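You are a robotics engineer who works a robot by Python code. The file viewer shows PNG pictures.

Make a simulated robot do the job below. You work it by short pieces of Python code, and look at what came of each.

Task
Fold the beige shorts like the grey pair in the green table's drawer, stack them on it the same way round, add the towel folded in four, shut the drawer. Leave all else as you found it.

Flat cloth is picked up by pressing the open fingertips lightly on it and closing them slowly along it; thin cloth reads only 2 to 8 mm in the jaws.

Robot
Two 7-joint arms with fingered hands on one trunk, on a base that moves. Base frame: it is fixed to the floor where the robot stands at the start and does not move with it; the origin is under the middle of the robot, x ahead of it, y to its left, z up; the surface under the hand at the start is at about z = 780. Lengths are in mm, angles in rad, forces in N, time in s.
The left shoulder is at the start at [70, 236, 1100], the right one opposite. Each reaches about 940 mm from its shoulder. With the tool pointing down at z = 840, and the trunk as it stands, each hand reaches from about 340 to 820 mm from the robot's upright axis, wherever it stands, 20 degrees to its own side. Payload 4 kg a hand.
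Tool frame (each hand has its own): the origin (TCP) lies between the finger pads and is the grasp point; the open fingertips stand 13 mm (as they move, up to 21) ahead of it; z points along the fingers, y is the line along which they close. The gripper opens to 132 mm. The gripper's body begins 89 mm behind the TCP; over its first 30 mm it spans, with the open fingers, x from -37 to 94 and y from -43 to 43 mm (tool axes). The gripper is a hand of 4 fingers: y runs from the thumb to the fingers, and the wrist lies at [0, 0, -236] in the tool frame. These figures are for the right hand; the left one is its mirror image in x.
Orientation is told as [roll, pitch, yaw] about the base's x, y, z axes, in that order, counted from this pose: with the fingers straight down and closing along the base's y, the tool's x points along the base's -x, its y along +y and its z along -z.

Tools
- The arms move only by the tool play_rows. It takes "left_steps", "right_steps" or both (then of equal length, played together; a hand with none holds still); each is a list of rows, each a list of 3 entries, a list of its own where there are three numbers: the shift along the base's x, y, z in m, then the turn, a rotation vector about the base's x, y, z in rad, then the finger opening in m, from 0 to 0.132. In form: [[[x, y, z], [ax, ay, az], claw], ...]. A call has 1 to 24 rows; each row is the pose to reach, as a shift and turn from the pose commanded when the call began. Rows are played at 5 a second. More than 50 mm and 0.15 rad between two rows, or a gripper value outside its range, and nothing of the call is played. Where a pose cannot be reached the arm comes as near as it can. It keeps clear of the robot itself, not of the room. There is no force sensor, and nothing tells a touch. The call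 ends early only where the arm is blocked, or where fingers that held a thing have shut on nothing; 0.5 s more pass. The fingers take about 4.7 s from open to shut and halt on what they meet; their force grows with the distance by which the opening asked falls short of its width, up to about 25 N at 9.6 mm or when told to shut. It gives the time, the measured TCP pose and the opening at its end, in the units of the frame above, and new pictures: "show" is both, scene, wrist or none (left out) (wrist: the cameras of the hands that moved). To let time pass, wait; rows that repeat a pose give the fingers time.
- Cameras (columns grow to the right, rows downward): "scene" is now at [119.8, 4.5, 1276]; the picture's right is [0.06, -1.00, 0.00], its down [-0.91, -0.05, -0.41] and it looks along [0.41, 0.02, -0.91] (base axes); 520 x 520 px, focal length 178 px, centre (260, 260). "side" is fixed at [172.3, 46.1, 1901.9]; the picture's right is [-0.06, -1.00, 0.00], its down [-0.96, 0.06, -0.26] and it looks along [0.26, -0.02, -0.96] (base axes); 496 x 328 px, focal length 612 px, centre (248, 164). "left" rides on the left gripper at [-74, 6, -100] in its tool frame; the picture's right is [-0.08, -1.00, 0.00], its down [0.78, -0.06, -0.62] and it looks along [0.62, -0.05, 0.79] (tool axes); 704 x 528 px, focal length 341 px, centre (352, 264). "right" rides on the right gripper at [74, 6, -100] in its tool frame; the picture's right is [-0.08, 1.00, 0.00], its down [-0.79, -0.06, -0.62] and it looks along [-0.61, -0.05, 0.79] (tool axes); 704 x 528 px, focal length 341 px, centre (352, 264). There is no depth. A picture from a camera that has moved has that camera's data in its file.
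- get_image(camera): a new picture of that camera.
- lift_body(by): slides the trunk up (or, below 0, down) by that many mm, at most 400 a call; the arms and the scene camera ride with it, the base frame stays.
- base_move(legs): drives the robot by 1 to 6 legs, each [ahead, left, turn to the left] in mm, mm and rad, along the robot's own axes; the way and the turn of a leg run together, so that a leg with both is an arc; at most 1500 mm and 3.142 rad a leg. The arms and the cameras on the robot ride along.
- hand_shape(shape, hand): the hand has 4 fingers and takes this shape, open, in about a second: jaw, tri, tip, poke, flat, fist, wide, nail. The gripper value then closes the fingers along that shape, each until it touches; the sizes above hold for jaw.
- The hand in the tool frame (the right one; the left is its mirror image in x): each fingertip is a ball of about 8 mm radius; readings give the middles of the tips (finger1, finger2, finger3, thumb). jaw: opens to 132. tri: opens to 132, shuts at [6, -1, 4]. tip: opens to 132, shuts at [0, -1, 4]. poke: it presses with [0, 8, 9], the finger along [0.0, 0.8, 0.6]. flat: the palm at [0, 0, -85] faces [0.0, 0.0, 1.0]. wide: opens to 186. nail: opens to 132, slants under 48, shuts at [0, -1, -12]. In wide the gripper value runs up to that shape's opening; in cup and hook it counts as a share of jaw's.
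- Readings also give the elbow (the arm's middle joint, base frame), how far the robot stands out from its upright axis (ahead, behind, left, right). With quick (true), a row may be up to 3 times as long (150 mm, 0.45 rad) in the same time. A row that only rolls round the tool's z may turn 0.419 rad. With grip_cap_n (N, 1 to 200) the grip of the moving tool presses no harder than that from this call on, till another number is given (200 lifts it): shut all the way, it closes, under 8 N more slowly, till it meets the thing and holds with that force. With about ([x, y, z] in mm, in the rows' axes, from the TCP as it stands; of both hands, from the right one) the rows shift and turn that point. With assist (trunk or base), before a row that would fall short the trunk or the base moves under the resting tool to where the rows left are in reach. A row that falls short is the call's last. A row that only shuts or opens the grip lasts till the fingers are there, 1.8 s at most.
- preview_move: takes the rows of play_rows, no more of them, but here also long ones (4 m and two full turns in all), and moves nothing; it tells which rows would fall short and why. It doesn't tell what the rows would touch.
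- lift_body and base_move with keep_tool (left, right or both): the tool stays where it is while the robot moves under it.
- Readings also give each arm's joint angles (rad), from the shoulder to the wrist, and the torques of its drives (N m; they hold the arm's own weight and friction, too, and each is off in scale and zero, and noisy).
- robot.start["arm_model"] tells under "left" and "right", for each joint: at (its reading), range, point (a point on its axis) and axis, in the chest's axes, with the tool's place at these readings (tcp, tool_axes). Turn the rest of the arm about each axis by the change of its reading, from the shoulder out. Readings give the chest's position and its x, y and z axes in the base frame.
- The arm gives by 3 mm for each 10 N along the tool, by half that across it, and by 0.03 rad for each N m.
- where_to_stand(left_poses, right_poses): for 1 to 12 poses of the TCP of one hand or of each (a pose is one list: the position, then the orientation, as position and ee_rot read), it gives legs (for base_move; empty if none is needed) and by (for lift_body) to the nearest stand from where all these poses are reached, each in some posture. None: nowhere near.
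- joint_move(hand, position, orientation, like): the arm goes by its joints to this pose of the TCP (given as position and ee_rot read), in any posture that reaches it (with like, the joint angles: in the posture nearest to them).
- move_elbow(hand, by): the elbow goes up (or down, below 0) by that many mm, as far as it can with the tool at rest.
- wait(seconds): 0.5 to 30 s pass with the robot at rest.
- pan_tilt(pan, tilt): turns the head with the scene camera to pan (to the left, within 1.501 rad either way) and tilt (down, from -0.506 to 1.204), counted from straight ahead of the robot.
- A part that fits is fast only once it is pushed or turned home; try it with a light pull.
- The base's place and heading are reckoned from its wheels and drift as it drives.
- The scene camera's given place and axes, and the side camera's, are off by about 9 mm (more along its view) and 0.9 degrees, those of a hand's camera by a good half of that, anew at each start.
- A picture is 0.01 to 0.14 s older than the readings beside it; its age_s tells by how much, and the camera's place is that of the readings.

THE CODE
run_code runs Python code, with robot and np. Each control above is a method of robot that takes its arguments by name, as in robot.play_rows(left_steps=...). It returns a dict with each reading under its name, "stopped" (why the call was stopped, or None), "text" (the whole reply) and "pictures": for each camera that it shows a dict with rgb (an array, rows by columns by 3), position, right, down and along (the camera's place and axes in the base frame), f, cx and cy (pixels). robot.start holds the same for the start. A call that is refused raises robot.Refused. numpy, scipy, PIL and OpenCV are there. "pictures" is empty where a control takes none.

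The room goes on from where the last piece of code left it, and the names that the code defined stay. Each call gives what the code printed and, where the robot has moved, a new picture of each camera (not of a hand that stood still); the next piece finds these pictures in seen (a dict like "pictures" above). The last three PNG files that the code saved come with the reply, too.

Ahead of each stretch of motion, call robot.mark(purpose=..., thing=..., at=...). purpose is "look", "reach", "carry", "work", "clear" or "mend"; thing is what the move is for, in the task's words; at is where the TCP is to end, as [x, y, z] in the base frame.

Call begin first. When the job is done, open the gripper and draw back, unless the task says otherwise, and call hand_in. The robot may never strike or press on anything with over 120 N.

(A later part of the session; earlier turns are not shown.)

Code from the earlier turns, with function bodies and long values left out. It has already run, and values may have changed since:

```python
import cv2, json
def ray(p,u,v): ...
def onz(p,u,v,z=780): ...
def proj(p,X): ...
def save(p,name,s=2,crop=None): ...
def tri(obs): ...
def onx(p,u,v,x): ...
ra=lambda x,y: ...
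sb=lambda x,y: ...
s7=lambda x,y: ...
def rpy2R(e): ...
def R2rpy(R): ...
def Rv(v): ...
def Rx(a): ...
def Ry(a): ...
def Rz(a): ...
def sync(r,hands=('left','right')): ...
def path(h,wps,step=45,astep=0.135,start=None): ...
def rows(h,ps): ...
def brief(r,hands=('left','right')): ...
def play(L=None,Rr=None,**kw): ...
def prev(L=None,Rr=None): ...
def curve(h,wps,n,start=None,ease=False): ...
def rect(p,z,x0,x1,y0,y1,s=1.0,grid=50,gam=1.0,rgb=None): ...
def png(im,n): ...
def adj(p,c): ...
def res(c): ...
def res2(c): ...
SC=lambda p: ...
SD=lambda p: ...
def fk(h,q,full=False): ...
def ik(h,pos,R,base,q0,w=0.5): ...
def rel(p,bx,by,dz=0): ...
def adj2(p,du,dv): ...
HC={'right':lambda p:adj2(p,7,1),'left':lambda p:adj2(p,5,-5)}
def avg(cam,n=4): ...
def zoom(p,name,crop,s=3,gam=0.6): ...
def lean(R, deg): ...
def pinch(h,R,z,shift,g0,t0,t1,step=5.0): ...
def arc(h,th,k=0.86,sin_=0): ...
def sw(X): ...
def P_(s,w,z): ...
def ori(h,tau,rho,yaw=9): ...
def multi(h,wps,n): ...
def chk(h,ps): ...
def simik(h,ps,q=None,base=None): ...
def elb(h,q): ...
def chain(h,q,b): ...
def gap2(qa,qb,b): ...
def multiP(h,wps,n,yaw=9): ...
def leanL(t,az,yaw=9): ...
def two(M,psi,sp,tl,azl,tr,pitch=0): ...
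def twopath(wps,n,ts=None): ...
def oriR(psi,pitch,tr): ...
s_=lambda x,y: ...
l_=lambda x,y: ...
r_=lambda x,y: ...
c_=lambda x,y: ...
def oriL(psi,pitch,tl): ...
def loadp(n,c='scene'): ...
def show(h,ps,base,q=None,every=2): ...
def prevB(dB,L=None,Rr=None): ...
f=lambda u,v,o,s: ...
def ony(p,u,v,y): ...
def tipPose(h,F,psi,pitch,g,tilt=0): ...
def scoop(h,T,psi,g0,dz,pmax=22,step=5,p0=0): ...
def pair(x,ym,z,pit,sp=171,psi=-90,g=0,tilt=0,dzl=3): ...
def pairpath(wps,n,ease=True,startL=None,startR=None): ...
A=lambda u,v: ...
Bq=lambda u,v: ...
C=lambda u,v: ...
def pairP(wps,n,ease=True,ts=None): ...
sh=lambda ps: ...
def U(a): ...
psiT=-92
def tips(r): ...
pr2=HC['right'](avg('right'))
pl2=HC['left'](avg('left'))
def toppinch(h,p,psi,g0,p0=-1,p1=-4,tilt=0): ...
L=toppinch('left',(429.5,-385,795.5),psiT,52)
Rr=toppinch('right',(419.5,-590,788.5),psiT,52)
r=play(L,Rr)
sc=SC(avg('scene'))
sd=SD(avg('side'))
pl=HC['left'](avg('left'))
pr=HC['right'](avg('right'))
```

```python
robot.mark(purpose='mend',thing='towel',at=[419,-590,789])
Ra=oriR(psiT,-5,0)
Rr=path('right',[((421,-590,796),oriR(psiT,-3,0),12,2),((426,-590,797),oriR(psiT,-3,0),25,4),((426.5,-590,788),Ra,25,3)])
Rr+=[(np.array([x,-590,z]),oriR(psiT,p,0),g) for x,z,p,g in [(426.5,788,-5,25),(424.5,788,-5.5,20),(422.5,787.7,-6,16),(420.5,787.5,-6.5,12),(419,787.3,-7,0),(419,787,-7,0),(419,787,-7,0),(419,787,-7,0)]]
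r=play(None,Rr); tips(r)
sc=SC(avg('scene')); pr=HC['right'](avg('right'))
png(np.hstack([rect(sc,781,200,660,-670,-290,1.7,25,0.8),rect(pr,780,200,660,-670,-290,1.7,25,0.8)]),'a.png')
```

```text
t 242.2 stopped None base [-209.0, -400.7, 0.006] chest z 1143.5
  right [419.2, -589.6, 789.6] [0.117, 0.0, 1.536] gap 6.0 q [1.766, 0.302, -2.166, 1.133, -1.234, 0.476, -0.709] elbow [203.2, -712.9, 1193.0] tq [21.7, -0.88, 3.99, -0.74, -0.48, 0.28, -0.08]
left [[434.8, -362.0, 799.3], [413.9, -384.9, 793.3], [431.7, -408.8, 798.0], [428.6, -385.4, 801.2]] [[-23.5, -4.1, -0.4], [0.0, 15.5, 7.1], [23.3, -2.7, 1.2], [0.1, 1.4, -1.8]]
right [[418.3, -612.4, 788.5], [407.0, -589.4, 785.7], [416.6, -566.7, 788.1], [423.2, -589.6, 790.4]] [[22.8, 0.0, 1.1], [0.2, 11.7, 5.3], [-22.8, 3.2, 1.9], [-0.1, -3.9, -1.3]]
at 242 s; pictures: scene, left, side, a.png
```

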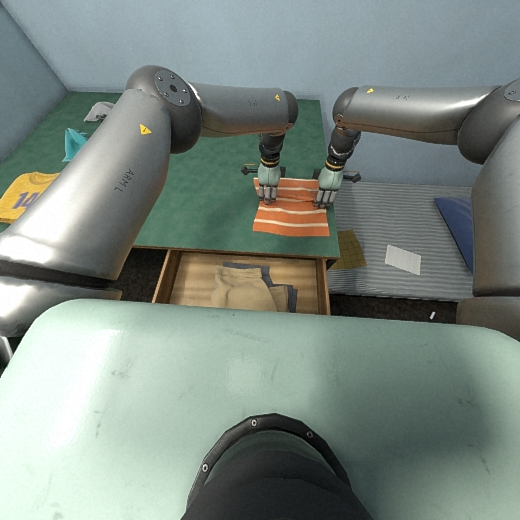

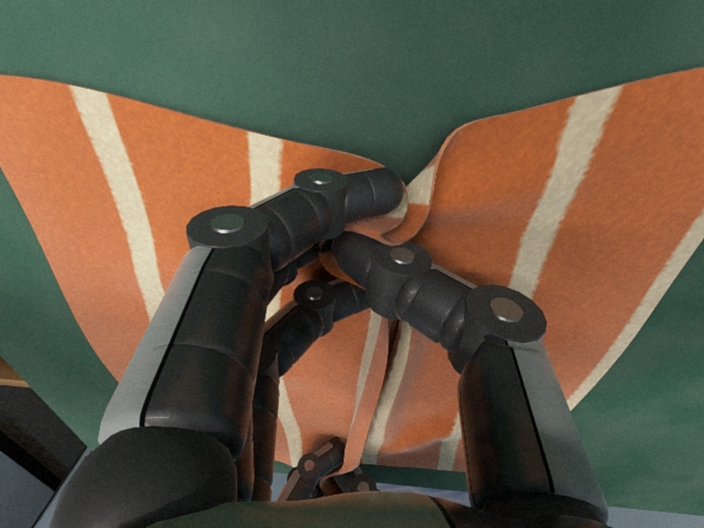

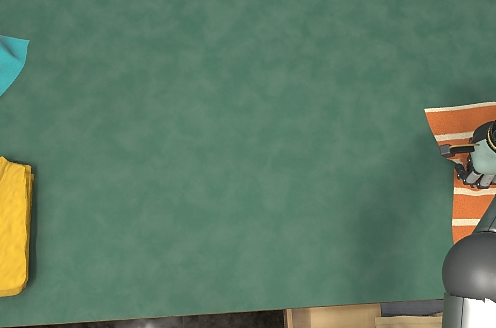

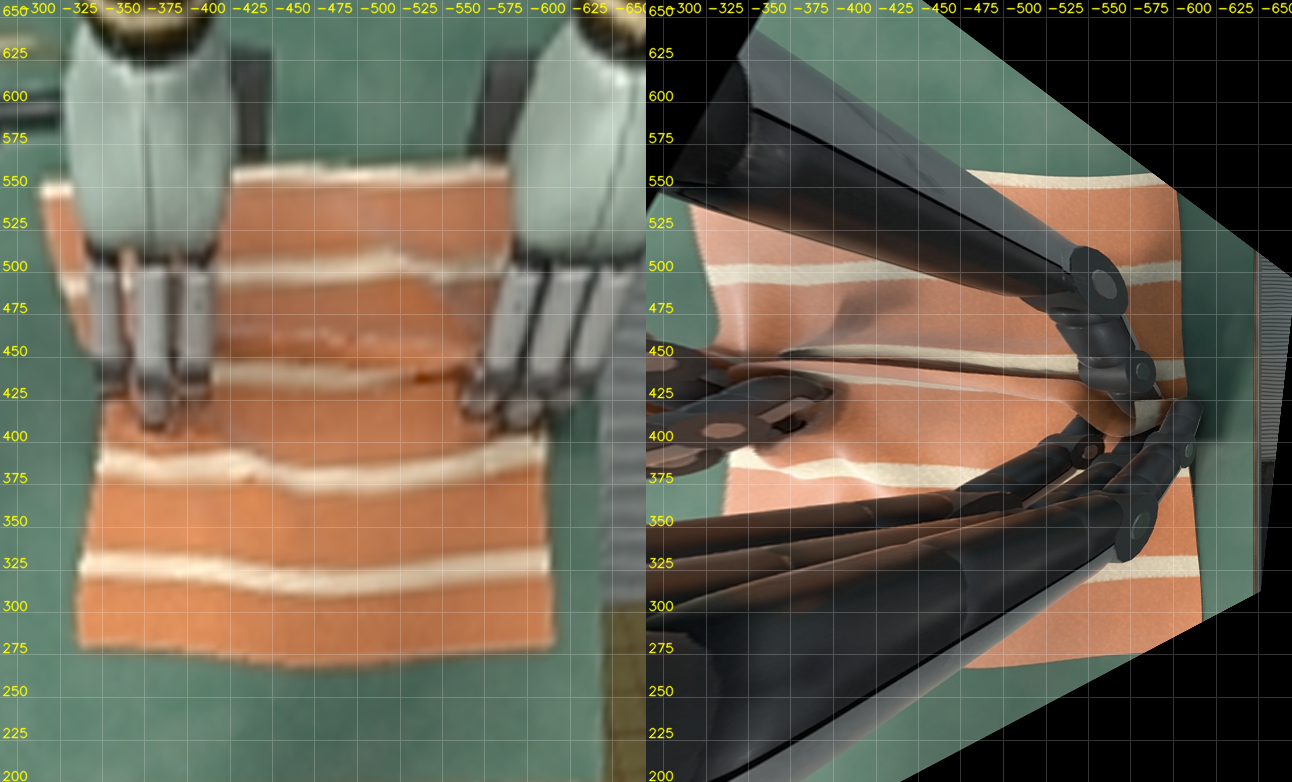

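```python
robot.mark(purpose='work',thing='towel',at=[413,-572,803])
psi1=-45; Cc=np.array([384,-452.]); e=Cc+63*U(psi1-90); s=e-150*U(psi1-90)
L,Rr=pairP([(424.5,-487.5,791,-5,205.5,-92.9,0,0,0),(425,-485,860,3,206,-91,0,0,0),(432,-455,935,14,206,-75,0,0,0),(*s,948,22,206,psi1,0,0,0)],14)
chk('left',L);chk('right',Rr)
Ld,Rd=pairP([(*s,948,22,206,psi1,0,0,0),(*e,803,30,206,psi1,0,0,0)],8)
r=prev(L+Ld,Rr+Rd)
if 'every row' in r['text']: r=play(L,Rr)
sc=SC(avg('scene')); zoom(sc,'a.png',(200,90,380,260),5,0.8)
```

```text
left 14 max step 26.3 0.094
right 14 max step 26.3 0.094
every row is in reach
left fingertips at the last pose, as now bent (base frame): [[252.0, -404.0, 808.0], [258.0, -430.0, 792.0], [283.0, -438.0, 806.0], [264.0, -425.0, 807.0]]
right fingertips at the last pose, as now bent (base frame): [[428.0, -585.0, 804.0], [405.0, -575.0, 793.0], [394.0, -554.0, 800.0], [414.0, -567.0, 807.0]]
t 245.5 stopped None base [-209.0, -400.7, 0.006] chest z 1144.1
  left [372.3, -317.0, 952.2] [-0.384, 0.0, 2.356] gap 0.0 q [2.244, 0.061, -2.164, 1.674, -1.253, 0.326, 0.677] elbow [148.2, -167.8, 1348.0] tq [18.91, 2.53, 3.82, -3.26, -1.08, 0.13, -0.1]
  right [517.8, -461.7, 948.6] [-0.384, -0.004, 2.358] gap 1.8 q [1.991, 0.276, -2.082, 1.203, -0.929, 0.438, -1.278] elbow [185.1, -703.1, 1270.1] tq [25.09, 2.41, 5.67, -3.94, 0.45, -0.99, 0.02]
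at 246 s; pictures: scene, right, left, side, a.png
```

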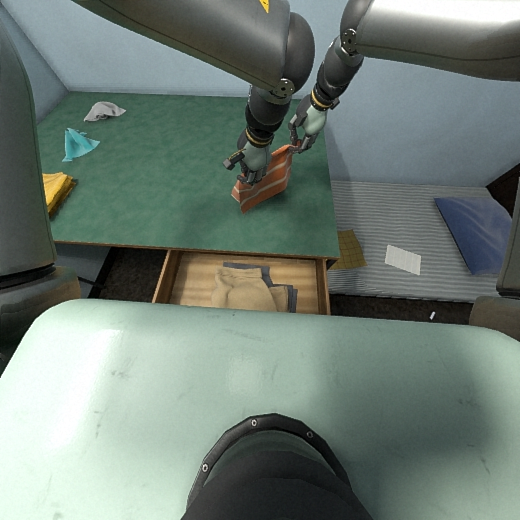

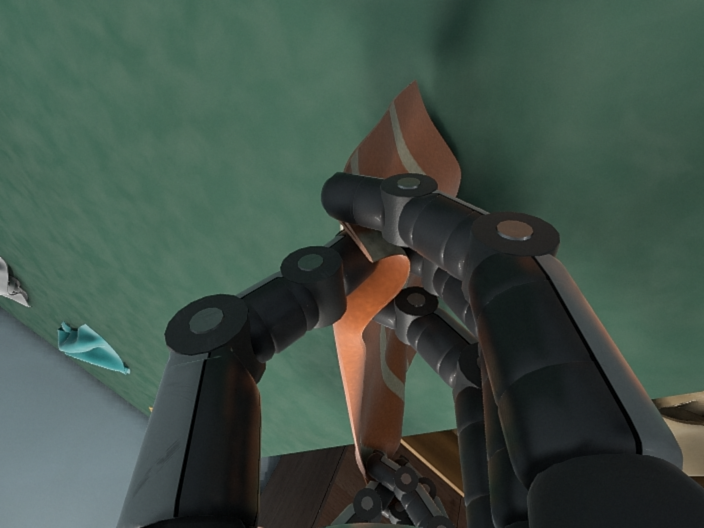

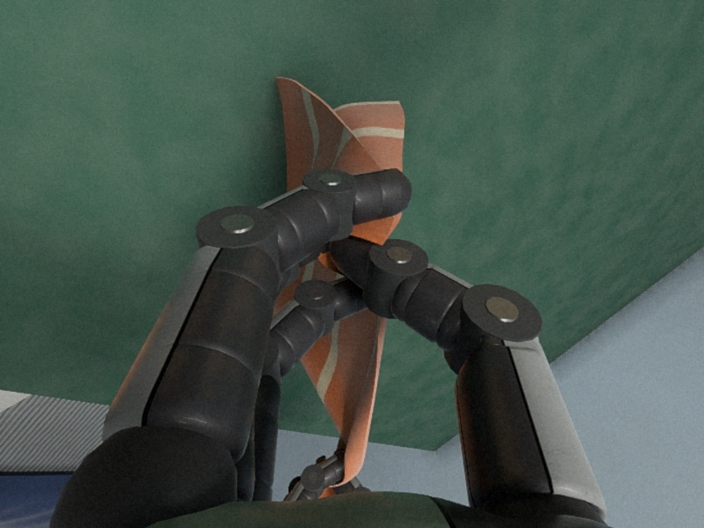

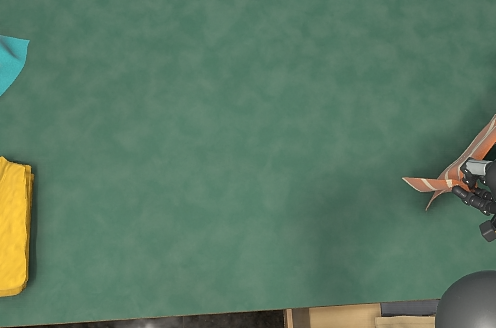

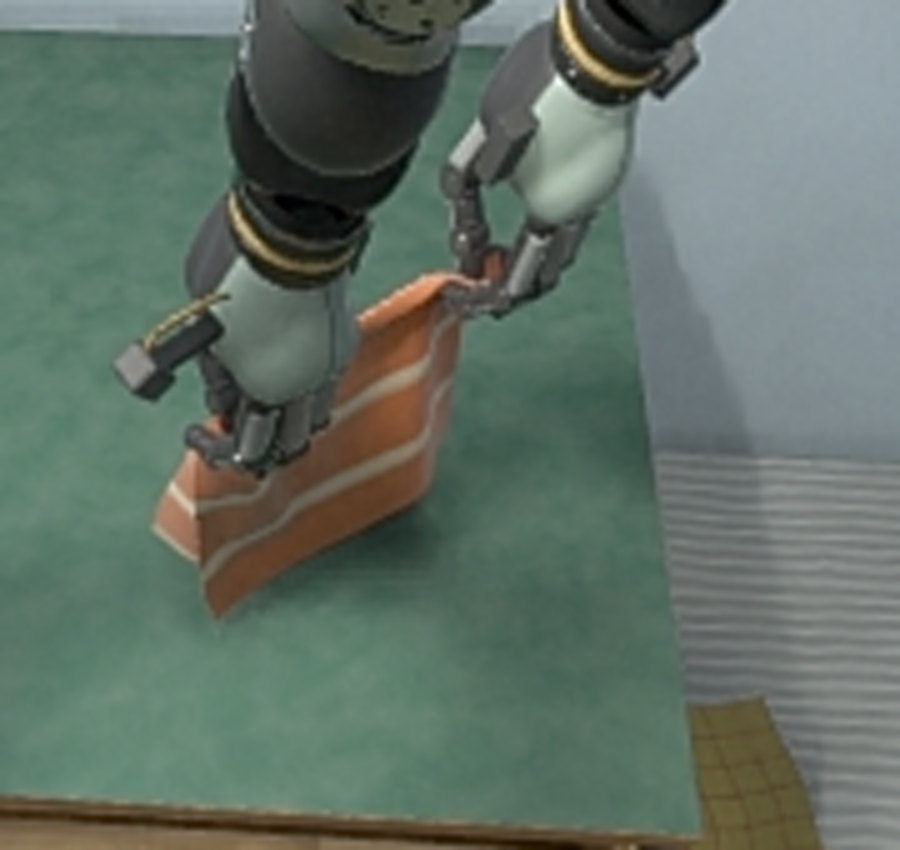

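```python
u=U(psi1-90)
Ld,Rd=pairP([(*s,948,22,206,psi1,0,0,0),(*(s+45*u),918,25,206,psi1,0,0,0),(*(s+105*u),862,29,206,psi1,0,0,0),(*(s+160*u),803,34,206,psi1,0,0,0)],12)
r=prev(Ld,Rd)
if 'every row' in r['text']: r=play(Ld,Rd)
tips(r)
sc=SC(avg('scene')); sd=SD(avg('side'))
png(np.hstack([rect(sc,783,190,620,-660,-240,1.7,50,0.8),rect(sd,783,190,620,-660,-240,1.7,50,0.8)]),'a.png')
```

```text
left hand would fall short: row 12 (row 12: the arm would meet the robot's body; short by 8.0 mm and 0.017 rad; the last pose is in reach with the trunk moved by 50.0 mm; with assist the robot looks for a place from which the rows are in reach)
left fingertips at the last pose, as now bent (base frame): [[246.0, -410.0, 810.0], [252.0, -436.0, 791.0], [277.0, -444.0, 806.0], [256.0, -432.0, 805.0]]
right fingertips at the last pose, as now bent (base frame): [[423.0, -591.0, 805.0], [399.0, -581.0, 791.0], [389.0, -560.0, 801.0], [405.0, -575.0, 806.0]]
Traceback (most recent call last):
  File "code133", line 6, in <module>
    tips(r)
    ~~~~^^^
  File "code127", line 10, in tips
    R=rpy2R(r[h+'_ee_rot']); print(h,np.round(np.array(r[h+'_position'])+np.array(r[h+'_fingertips'])@R.T,1).tolist(),r[h+'_fingertips'])
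            ~^^^^^^^^^^^^^
KeyError: 'left_ee_rot'
at 249 s; pictures: scene, side
```

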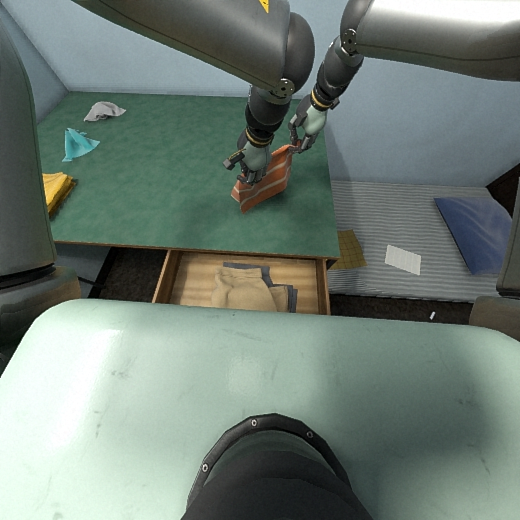

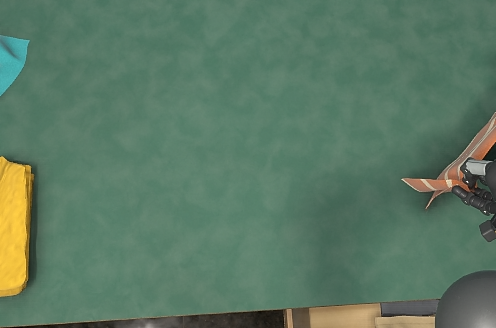

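```python
for pe in (29,26,22):
    Ld,Rd=pairP([(*s,948,22,206,psi1,0,0,0),(*(s+45*u),918,24,206,psi1,0,0,0),(*(s+105*u),862,min(27,pe+2),206,psi1,0,0,0),(*(s+158*u),804,pe,206,psi1,0,0,0)],12)
    Le,Re=pairP([(*(s+158*u),804,pe,206,psi1,0,0,0),(*(s+165*u),810,pe-10,206,psi1,36,0,0),(*(s+182*u),830,0,206,psi1,40,0,0),(*(s+170*u),880,0,206,psi1,40,0,0)],8)
    r=prev(Ld+Le,Rd+Re)
    if 'every row' in r['text']: r=play(Ld,Rd); tips(r); break
sc=SC(avg('scene')); sd=SD(avg('side'))
png(np.hstack([rect(sc,783,190,620,-660,-240,1.7,50,0.8),rect(sd,783,190,620,-660,-240,1.7,50,0.8)]),'a.png')
```

```text
every row is in reach
left fingertips at the last pose, as now bent (base frame): [[240.0, -417.0, 883.0], [240.0, -448.0, 875.0], [269.0, -452.0, 881.0], [249.0, -439.0, 884.0]]
right fingertips at the last pose, as now bent (base frame): [[416.0, -597.0, 881.0], [388.0, -592.0, 875.0], [381.0, -568.0, 879.0], [399.0, -582.0, 882.0]]
t 251.7 stopped None base [-209.0, -400.7, 0.006] chest z 1143.4
  left [261.3, -429.3, 807.8] [-0.506, -0.004, 2.358] gap 0.0 q [1.993, -0.365, -2.14, 1.7, -1.297, 0.131, 1.173] elbow [160.0, -312.0, 1256.9] tq [16.25, 4.37, 4.14, -0.73, -1.17, 0.46, -0.13]
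  right [405.5, -574.0, 805.0] [-0.51, 0.0, 2.358] gap 1.8 q [1.848, 0.819, -2.173, 1.833, -0.641, -0.023, -1.367] elbow [119.1, -869.9, 1196.9] tq [20.45, -1.01, 7.59, -1.7, 0.68, -0.98, -0.01]
left [[248.9, -409.4, 810.8], [253.9, -436.8, 792.9], [279.8, -444.5, 806.5], [258.7, -431.4, 807.2]] [[-22.8, -6.1, 0.0], [0.1, 16.4, 7.9], [23.8, -1.4, 2.2], [-0.3, 3.2, -1.1]]
right [[423.0, -588.6, 806.2], [399.9, -580.1, 793.2], [389.9, -557.6, 802.8], [406.6, -572.1, 806.5]] [[22.7, -2.3, -0.1], [0.3, 13.0, 6.3], [-22.6, 0.5, 2.2], [-0.6, -2.6, -0.3]]
at 252 s; pictures: scene, right, left, side, a.png
```

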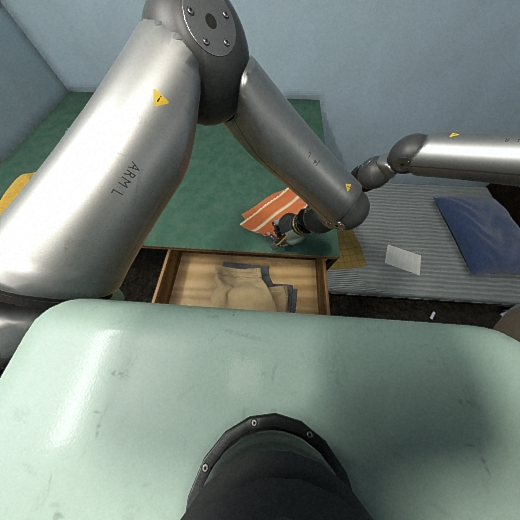

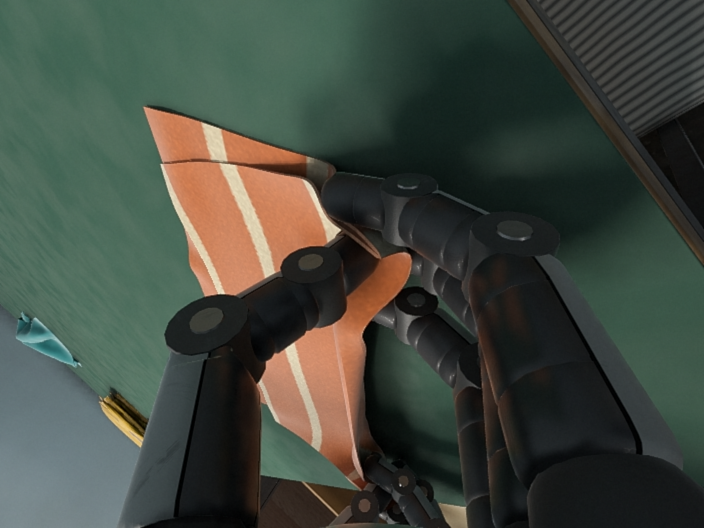

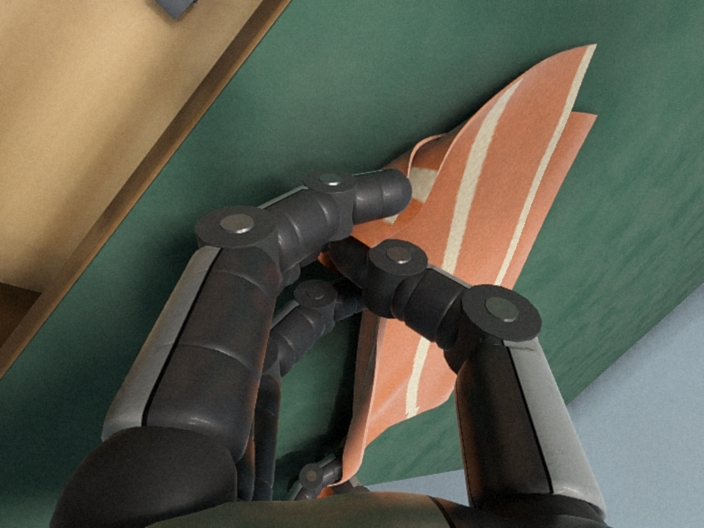

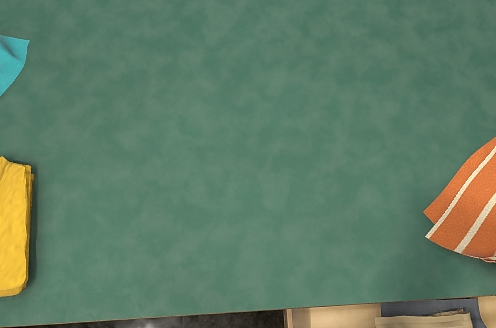

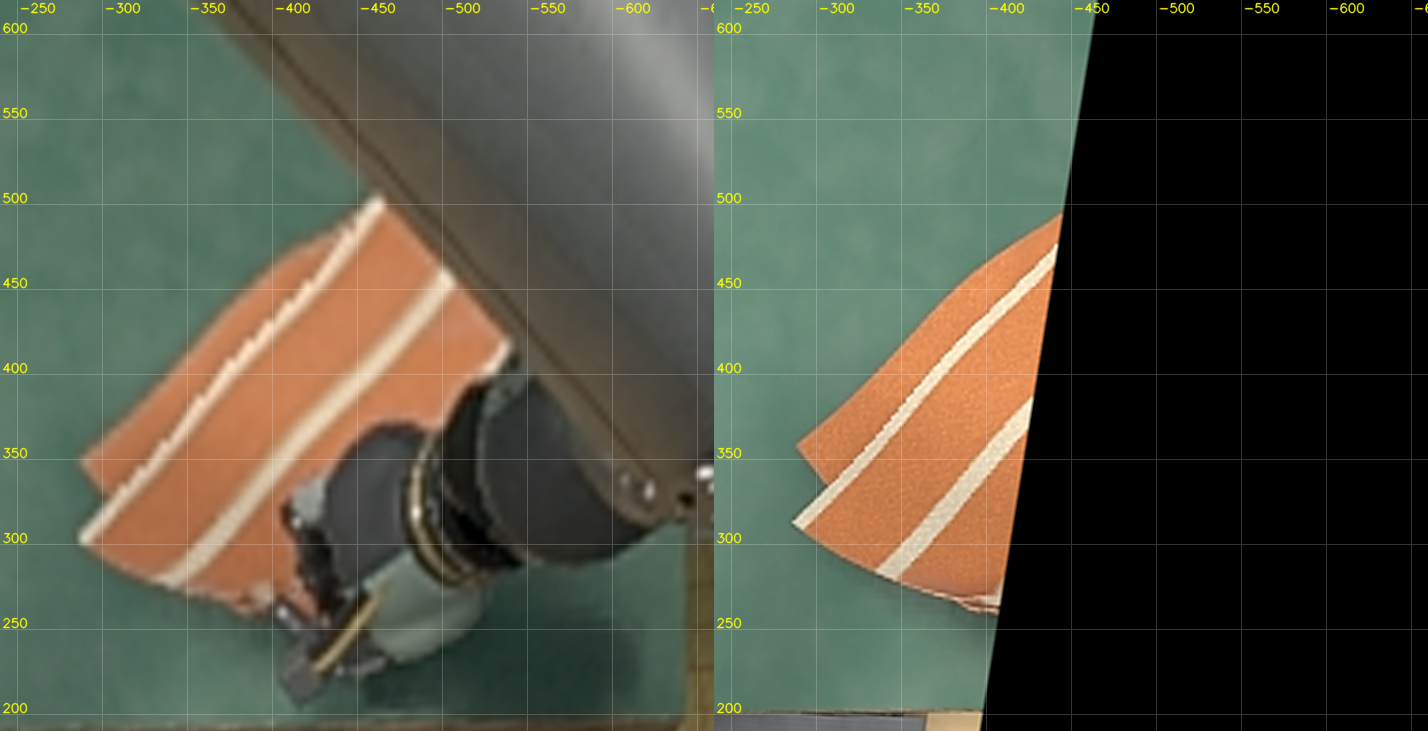

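```python
robot.mark(purpose='clear',thing='towel',at=[400,-590,890])
Le,Re=pairP([(*(s+158*u),804,pe,206,psi1,0,0,0),(*(s+163*u),808,pe-7,206,psi1,38,0,0)],7,ease=False)
L2,R2=pairP([(*(s+163*u),808,pe-7,206,psi1,38,0,0),(*(s+182*u),828,3,206,psi1,42,0,0),(*(s+178*u),862,0,210,psi1,42,0,0)],5,ease=False)
L3=curve('left',[((270,-370,895),oriL(-65,0,3),42),((310,-270,905),oriL(-90,0,5),42)],8,start=L2[-1],ease=True)
R3=curve('right',[((395,-590,890),oriR(-65,0,3),42),((385,-580,900),oriR(-90,0,5),42)],8,start=R2[-1],ease=True)
L=Le+L2+L3; Rr=Re+R2+R3; chk('left',L); chk('right',Rr)
r=prev(L,Rr)
if 'every row' in r['text']: r=play(L,Rr)
sc=SC(avg('scene')); sd=SD(avg('side')); pl=HC['left'](avg('left')); pr=HC['right'](avg('right'))
png(np.hstack([rect(sc,783,190,620,-660,-240,1.7,50,0.8),rect(sd,783,190,620,-660,-240,1.7,50,0.8)]),'a.png')
png(np.hstack([rect(pl,787,190,620,-660,-240,1.7,50,0.8),rect(pr,781,190,620,-660,-240,1.7,50,0.8)]),'b.png')
```

```text
left 20 max step 32.1 0.125
right 20 max step 32.1 0.125
every row is in reach
left fingertips at the last pose, as now bent (base frame): [[315.0, -246.0, 903.0], [293.0, -270.0, 897.0], [311.0, -292.0, 905.0], [306.0, -269.0, 906.0]]
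right fingertips at the last pose, as now bent (base frame): [[387.0, -603.0, 899.0], [371.0, -579.0, 895.0], [383.0, -557.0, 901.0], [386.0, -580.0, 902.0]]
t 256.6 stopped None base [-209.0, -400.7, 0.006] chest z 1144.4
  left [309.6, -268.6, 905.3] [-0.002, 0.085, 1.571] gap 41.4 q [2.204, 0.476, -2.217, 1.892, -0.997, 0.442, -0.197] elbow [133.0, -25.9, 1318.9] tq [19.61, -2.01, 6.33, -3.29, 0.14, 0.03, -0.14]
  right [384.5, -579.4, 900.7] [-0.002, -0.084, 1.572] gap 40.5 q [1.979, 0.538, -2.007, 1.55, -1.283, 0.393, -0.567] elbow [159.0, -788.2, 1256.0] tq [22.79, -1.64, 6.96, -1.76, 0.11, 0.01, -0.1]
at 257 s; pictures: scene, right, left, side, a.png, b.png
```

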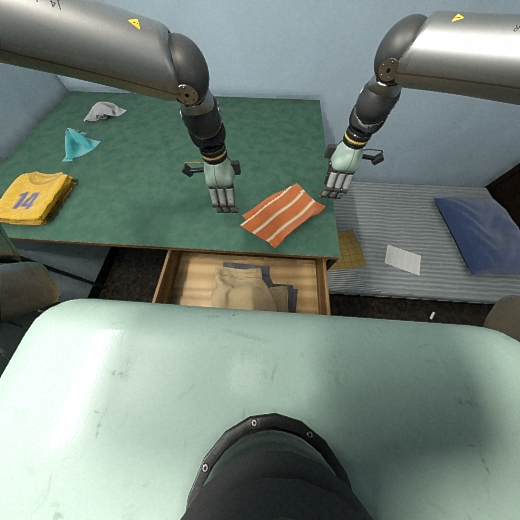

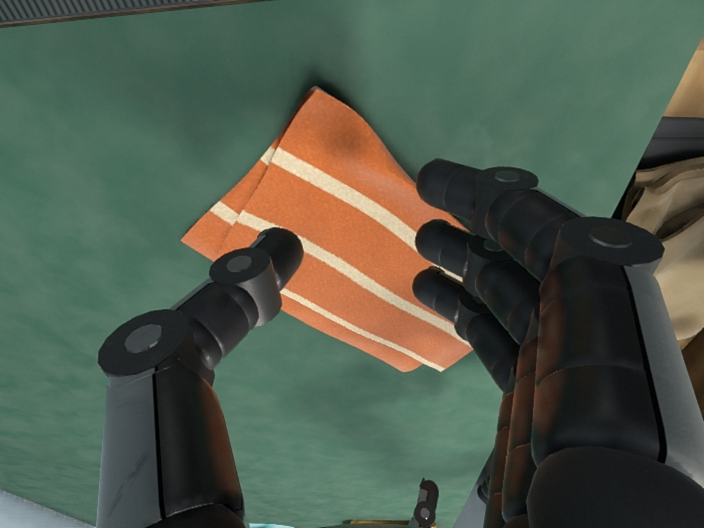

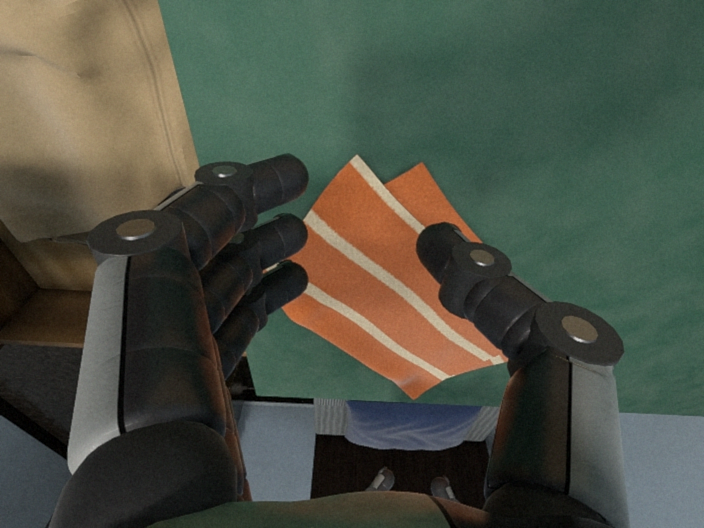

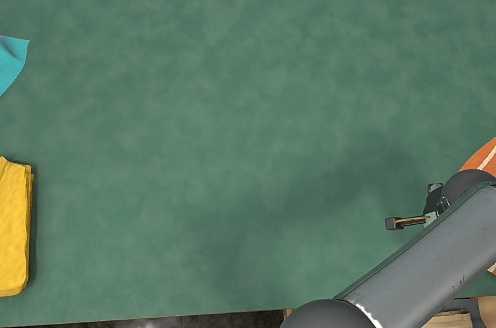

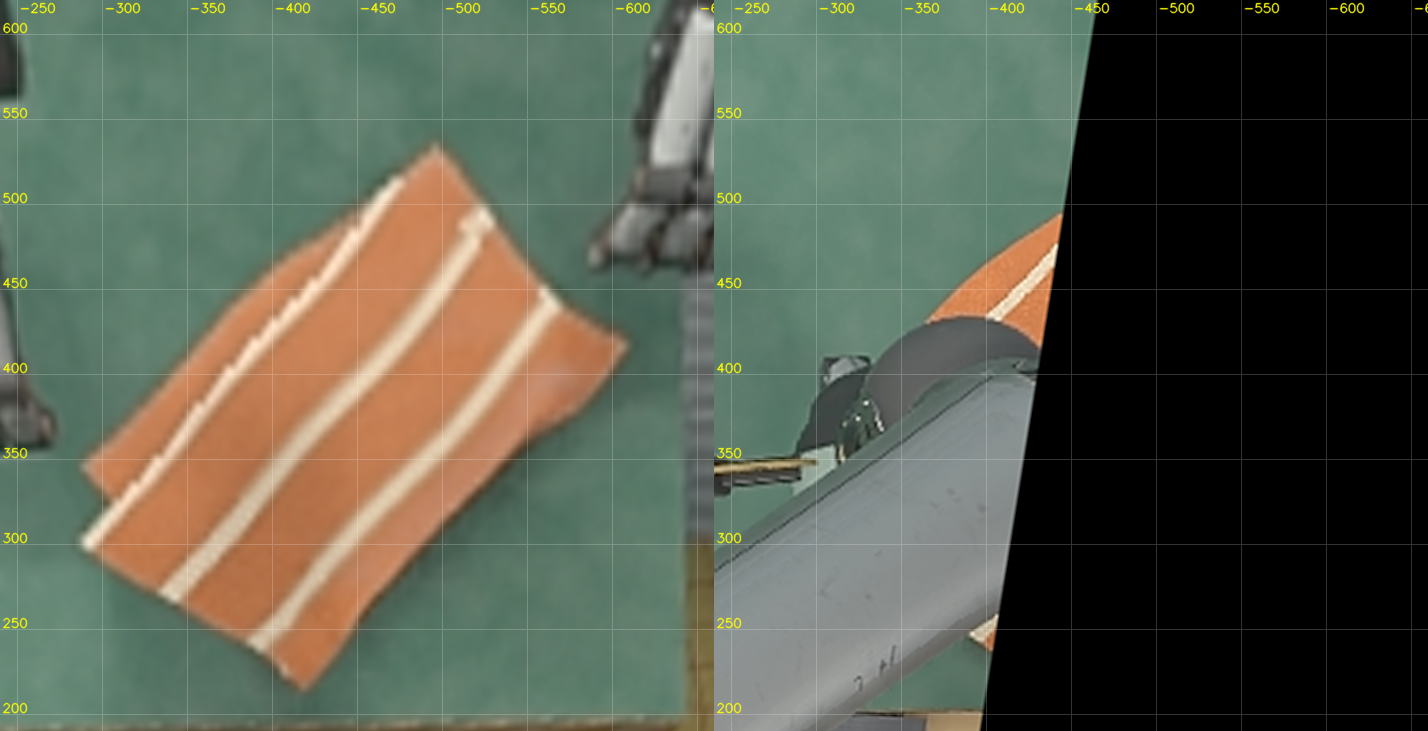

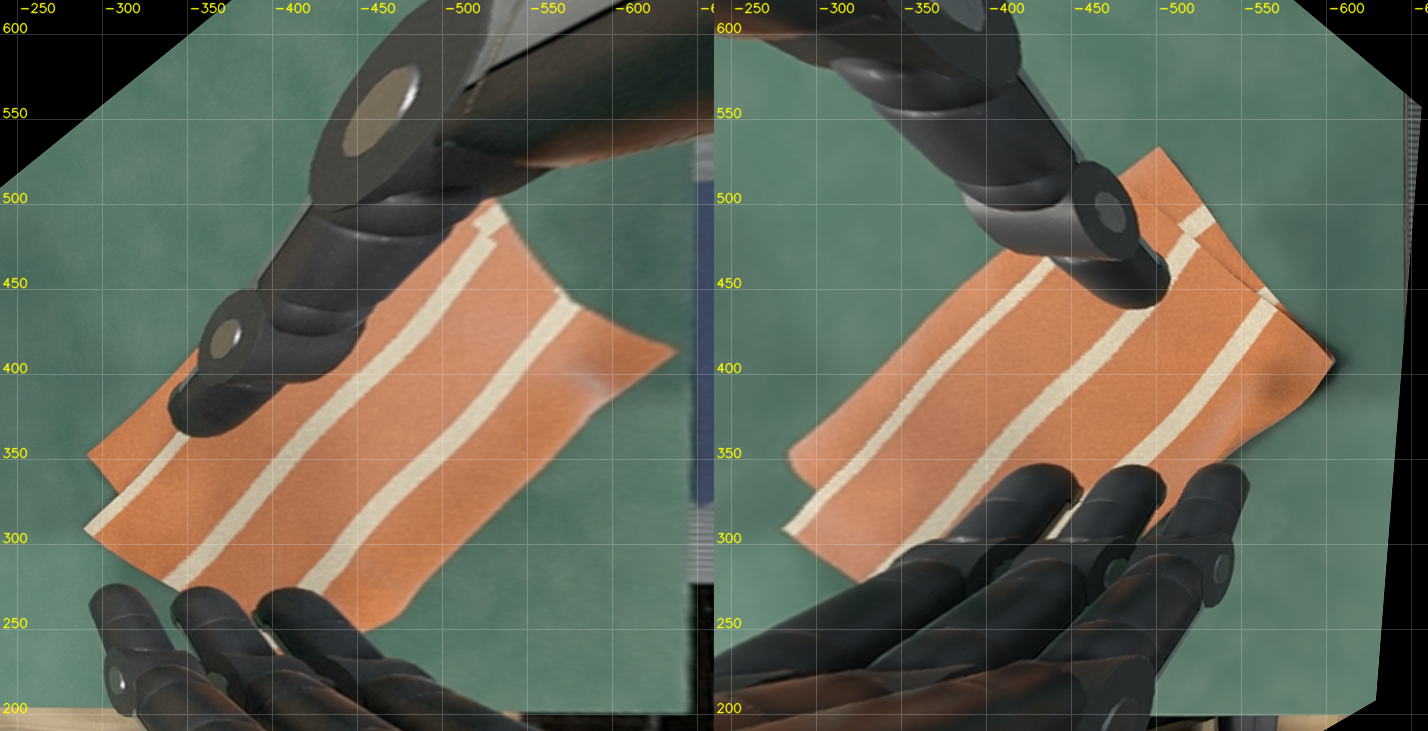

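```python
robot.mark(purpose='mend',thing='towel',at=[470,-492,792])
PLp=np.array([336,-376.]); PRp=np.array([448,-472.])
Tm=np.array([412.5,-382]); Bm=np.array([444,-397.]); a_=np.radians(-7.8); R2=np.array([[np.cos(a_),-np.sin(a_)],[np.sin(a_),np.cos(a_)]])
PL2=Bm+R2@(PLp-Tm); PR2=Bm+R2@(PRp-Tm); print(PL2,PR2)
L=curve('left',[((*(PLp+[-4,18]),850),oriL(-90,-1,1),42),((*PLp,799.5),oriL(-90,-1,0),42)],8,ease=True)
Rr=curve('right',[((*(PRp+[-8,-18]),845),oriR(-90,-1,1),42),((*PRp,791.5),oriR(-90,-1,0),42)],8,ease=True)
Ls=curve('left',[((*PL2,799.5),oriL(-97.8,-1,0),42)],6,start=L[-1],ease=True); Rs=curve('right',[((*PR2,791.5),oriR(-97.8,-1,0),42)],6,start=Rr[-1],ease=True)
r=prev(L+Ls,Rr+Rs)
if 'every row' in r['text']: r=play(L,Rr); tips(r)
```

```text
[ 369.  -380.7] [ 467. -491.]
every row is in reach
left fingertips at the last pose, as now bent (base frame): [[342.0, -353.0, 795.0], [339.0, -376.0, 795.0], [336.0, -399.0, 795.0], [398.0, -384.0, 795.0]]
right fingertips at the last pose, as now bent (base frame): [[435.0, -510.0, 788.0], [438.0, -487.0, 788.0], [442.0, -464.0, 787.0], [497.0, -495.0, 788.0]]
t 258.6 stopped None base [-209.0, -400.7, 0.006] chest z 1144.6
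  left [334.8, -375.4, 800.3] [0.016, 0.004, 1.572] gap 41.4 q [1.925, 0.094, -2.199, 1.564, -0.977, 0.367, -0.108] elbow [198.0, -155.9, 1248.1] tq [21.16, 1.11, 6.2, -2.24, 0.19, -0.09, -0.15]
  right [448.4, -471.3, 793.0] [0.012, 0.002, 1.571] gap 40.8 q [1.724, 0.051, -2.112, 0.967, -1.211, 0.429, -0.618] elbow [212.9, -625.2, 1181.9] tq [23.93, 0.71, 4.95, -1.38, 0.13, 0.04, -0.05]
left [[306.4, -352.9, 795.6], [306.1, -375.8, 796.2], [306.3, -398.2, 795.6], [364.9, -375.2, 797.4]] [[-22.6, 28.3, 5.1], [0.3, 28.6, 4.6], [22.7, 28.4, 5.2], [-0.2, -30.1, 2.4]]
right [[420.3, -494.0, 788.6], [418.7, -471.3, 788.6], [418.8, -448.8, 786.7], [478.8, -471.1, 787.0]] [[22.7, 28.0, 4.8], [0.0, 29.6, 4.8], [-22.5, 29.5, 6.6], [-0.2, -30.5, 5.6]]
at 259 s; pictures: scene, right, left, side
```

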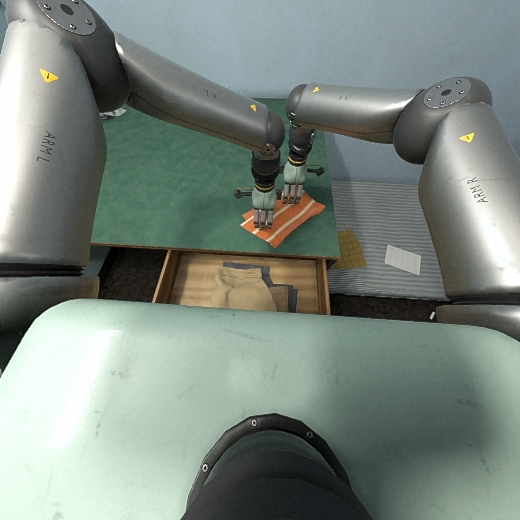

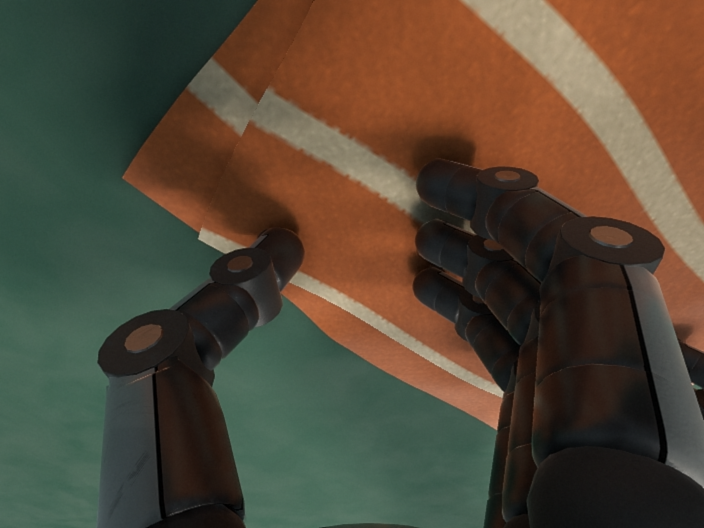

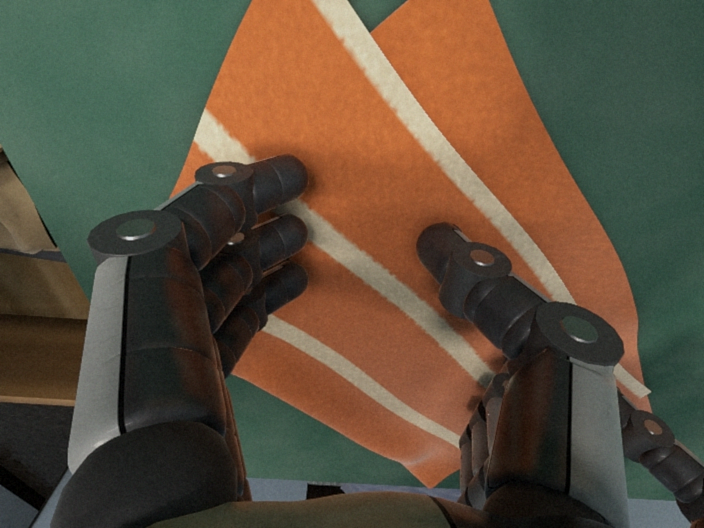

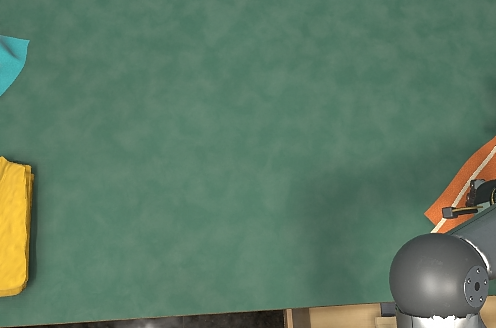

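```python
Ls=path('left',[((*PLp,797),oriL(-90,-1.5,0),42,1)]); Rs=path('right',[((*PRp,790),oriR(-90,-1.5,0),42,1)])
Ls+=curve('left',[((*PL2,797),oriL(-97.8,-1.5,0),42)],7,start=Ls[-1],ease=True); Rs+=curve('right',[((*PR2,790),oriR(-97.8,-1.5,0),42)],7,start=Rs[-1],ease=True)
r=play(Ls,Rs)
sc=SC(avg('scene')); sd=SD(avg('side')); pl=HC['left'](avg('left')); pr=HC['right'](avg('right'))
png(np.hstack([rect(sc,783,190,620,-660,-240,1.7,50,0.8),rect(sd,783,190,620,-660,-240,1.7,50,0.8)]),'a.png')
```

```text
t 260.6 stopped None base [-209.0, -400.7, 0.006] chest z 1143.3
  left [367.0, -380.1, 800.4] [0.022, 0.004, 1.435] gap 41.7 q [1.897, 0.037, -2.224, 1.391, -0.991, 0.449, -0.337] elbow [201.0, -176.0, 1236.9] tq [20.33, 0.53, 4.82, -3.1, 0.53, -0.75, -0.17]
  right [467.0, -488.7, 792.6] [0.023, -0.003, 1.441] gap 42.0 q [1.696, 0.019, -2.143, 0.808, -1.236, 0.497, -0.606] elbow [213.1, -614.1, 1170.0] tq [24.07, 0.6, 2.96, -2.52, -0.01, -0.34, -0.1]
at 261 s; pictures: scene, right, left, side, a.png
```

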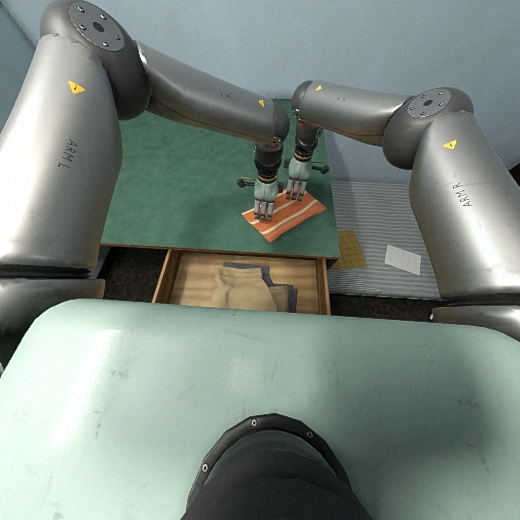

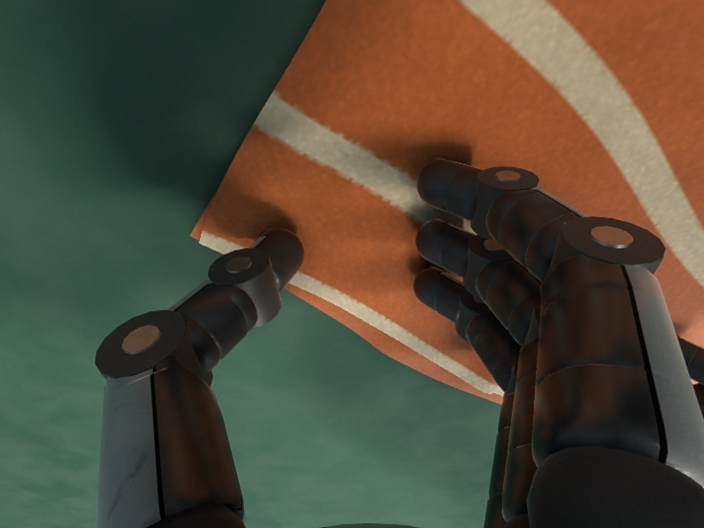

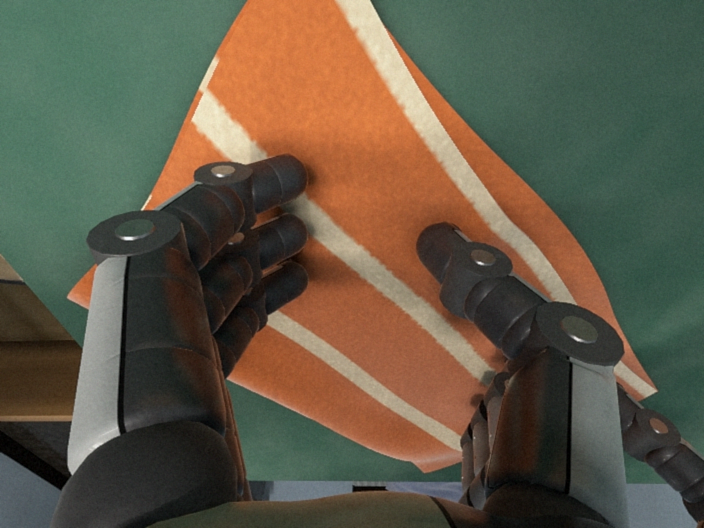

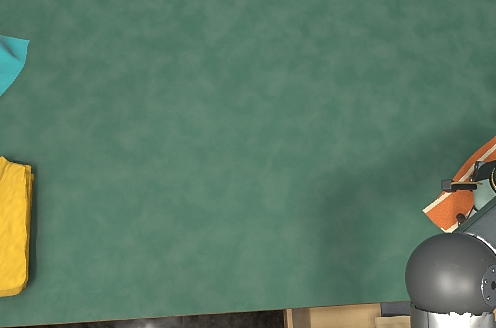

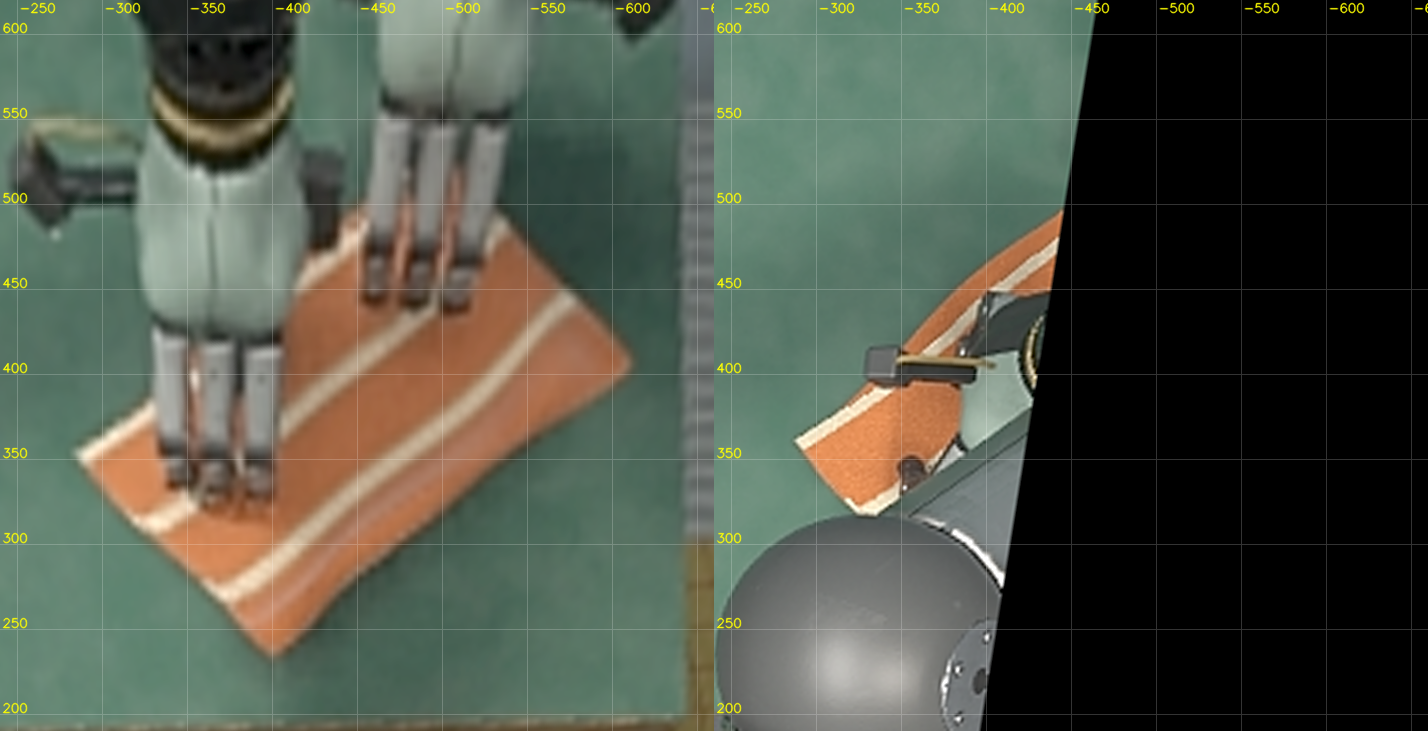

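```python
Ea=np.array([357,-289.]); Eb=np.array([240,-402.]); psi2=np.degrees(np.arctan2(*(Eb-Ea)[::-1])); print(psi2,np.linalg.norm(Eb-Ea))
m=(Ea+Eb)/2; inn=U(psi2+90)
def topre(sp,tl,tr,z=850,off=12,g=46):
    ML=m+off*inn-sp/2*U(psi2); MR=m+off*inn+sp/2*U(psi2)
    L=curve('left',[((366,-376,825),oriL(-99,-1,0),42),((372,-335,862),oriL(-115,0,2),44),((*ML,z),oriL(psi2,2,tl),g)],12,ease=True)
    Rr=curve('right',[((465,-490,818),oriR(-99,-1,0),42),((380,-480,866),oriR(-115,0,2),44),((*MR,z-3),oriR(psi2,2,tr),g)],12,ease=True)
    return L,Rr,ML,MR
for sp,tl,tr in [(118,0,0),(124,0,0),(118,2,2),(118,4,4),(118,0,8),(118,8,0),(118,0,14)]:
    L,Rr,ML,MR=topre(sp,tl,tr)
    L+=path('left',[((*ML,795),None,None,2)],start=L[-1]); Rr+=path('right',[((*MR,790),None,None,2)],start=Rr[-1])
    print(sp,tl,tr,len(L)); k={'left_steps':rows('left',L),'right_steps':rows('right',Rr)}
    print('\n'.join(x[:230] for x in robot.preview_move(**k)['text'].split('\n') if 'fingertips' not in x))
```

```text
-135.99634789650494 162.65915283192643
118 0 0 14
every row is in reach
124 0 0 14
every row is in reach
118 2 2 14
every row is in reach
118 4 4 14
every row is in reach
118 0 8 14
every row is in reach
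118 8 0 14
every row is in reach
118 0 14 14
every row is in reach
at 261 s; pictures: scene, side
```

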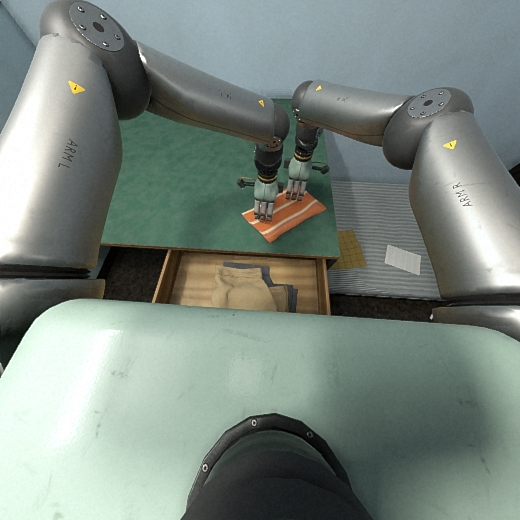

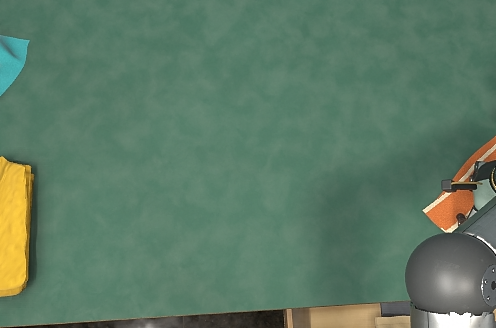

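```python
robot.mark(purpose='reach',thing='towel',at=[266,-397,790])
L,Rr,ML,MR=topre(118,1.5,1.5,z=826,off=14,g=40); print(ML,MR)
chk('left',L);chk('right',Rr)
r=prev(L,Rr)
if 'every row' in r['text']: r=play(L,Rr); tips(r)
pl=HC['left'](avg('left')); pr=HC['right'](avg('right'))
def drawtips(im,h,r,x1,y1,s):
    R=rpy2R(r[h+'_ee_rot']); T=np.array(r[h+'_position'])+np.array(r[h+'_fingertips'])@R.T
    for t in T: cv2.circle(im,(int((y1-t[1])*s),int((x1-t[0])*s)),int(8*s),(0,255,255),1)
    return im
png(np.hstack([drawtips(rect(pl,787,190,420,-460,-240,3,25,0.8),'left',r,420,-240,3),drawtips(rect(pr,780,190,420,-460,-240,3,25,0.8),'right',r,420,-240,3)]),'a.png')
```

```text
[ 350.7 -314.6] [ 265.8 -396.6]
left 12 max step 16.6 0.078
right 12 max step 33.0 0.08
every row is in reach
left fingertips at the last pose, as now bent (base frame): [[346.0, -277.0, 820.0], [330.0, -293.0, 820.0], [313.0, -309.0, 821.0], [370.0, -336.0, 823.0]]
right fingertips at the last pose, as now bent (base frame): [[229.0, -391.0, 817.0], [245.0, -375.0, 818.0], [262.0, -359.0, 817.0], [286.0, -418.0, 822.0]]
t 263.6 stopped None base [-209.0, -400.7, 0.006] chest z 1143.5
  left [350.0, -313.6, 825.7] [-0.038, 0.028, 0.768] gap 40.2 q [1.993, 0.279, -2.224, 1.658, -0.958, 0.36, -1.011] elbow [183.0, -92.0, 1265.8] tq [21.85, -0.8, 6.49, -2.74, 0.12, -0.07, -0.13]
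  right [265.1, -395.7, 823.6] [-0.037, -0.021, 0.763] gap 39.6 q [1.841, 0.157, -1.909, 1.801, -1.237, 0.15, 0.871] elbow [204.2, -659.1, 1226.0] tq [21.02, 1.86, 7.21, -0.37, 0.04, -0.03, -0.13]
left [[346.7, -277.9, 819.2], [330.8, -294.1, 820.0], [314.3, -310.0, 819.7], [370.6, -336.0, 823.7]] [[-22.6, 28.2, 4.8], [0.1, 27.5, 4.7], [23.0, 27.6, 5.6], [0.7, -30.3, 3.2]]
right [[228.5, -390.7, 817.5], [245.8, -375.8, 817.7], [261.3, -358.9, 816.4], [285.8, -418.0, 821.2]] [[23.1, 29.1, 4.5], [0.3, 27.9, 4.9], [-22.5, 29.5, 6.6], [0.5, -30.3, 3.5]]
at 264 s; pictures: scene, right, left, side, a.png
```

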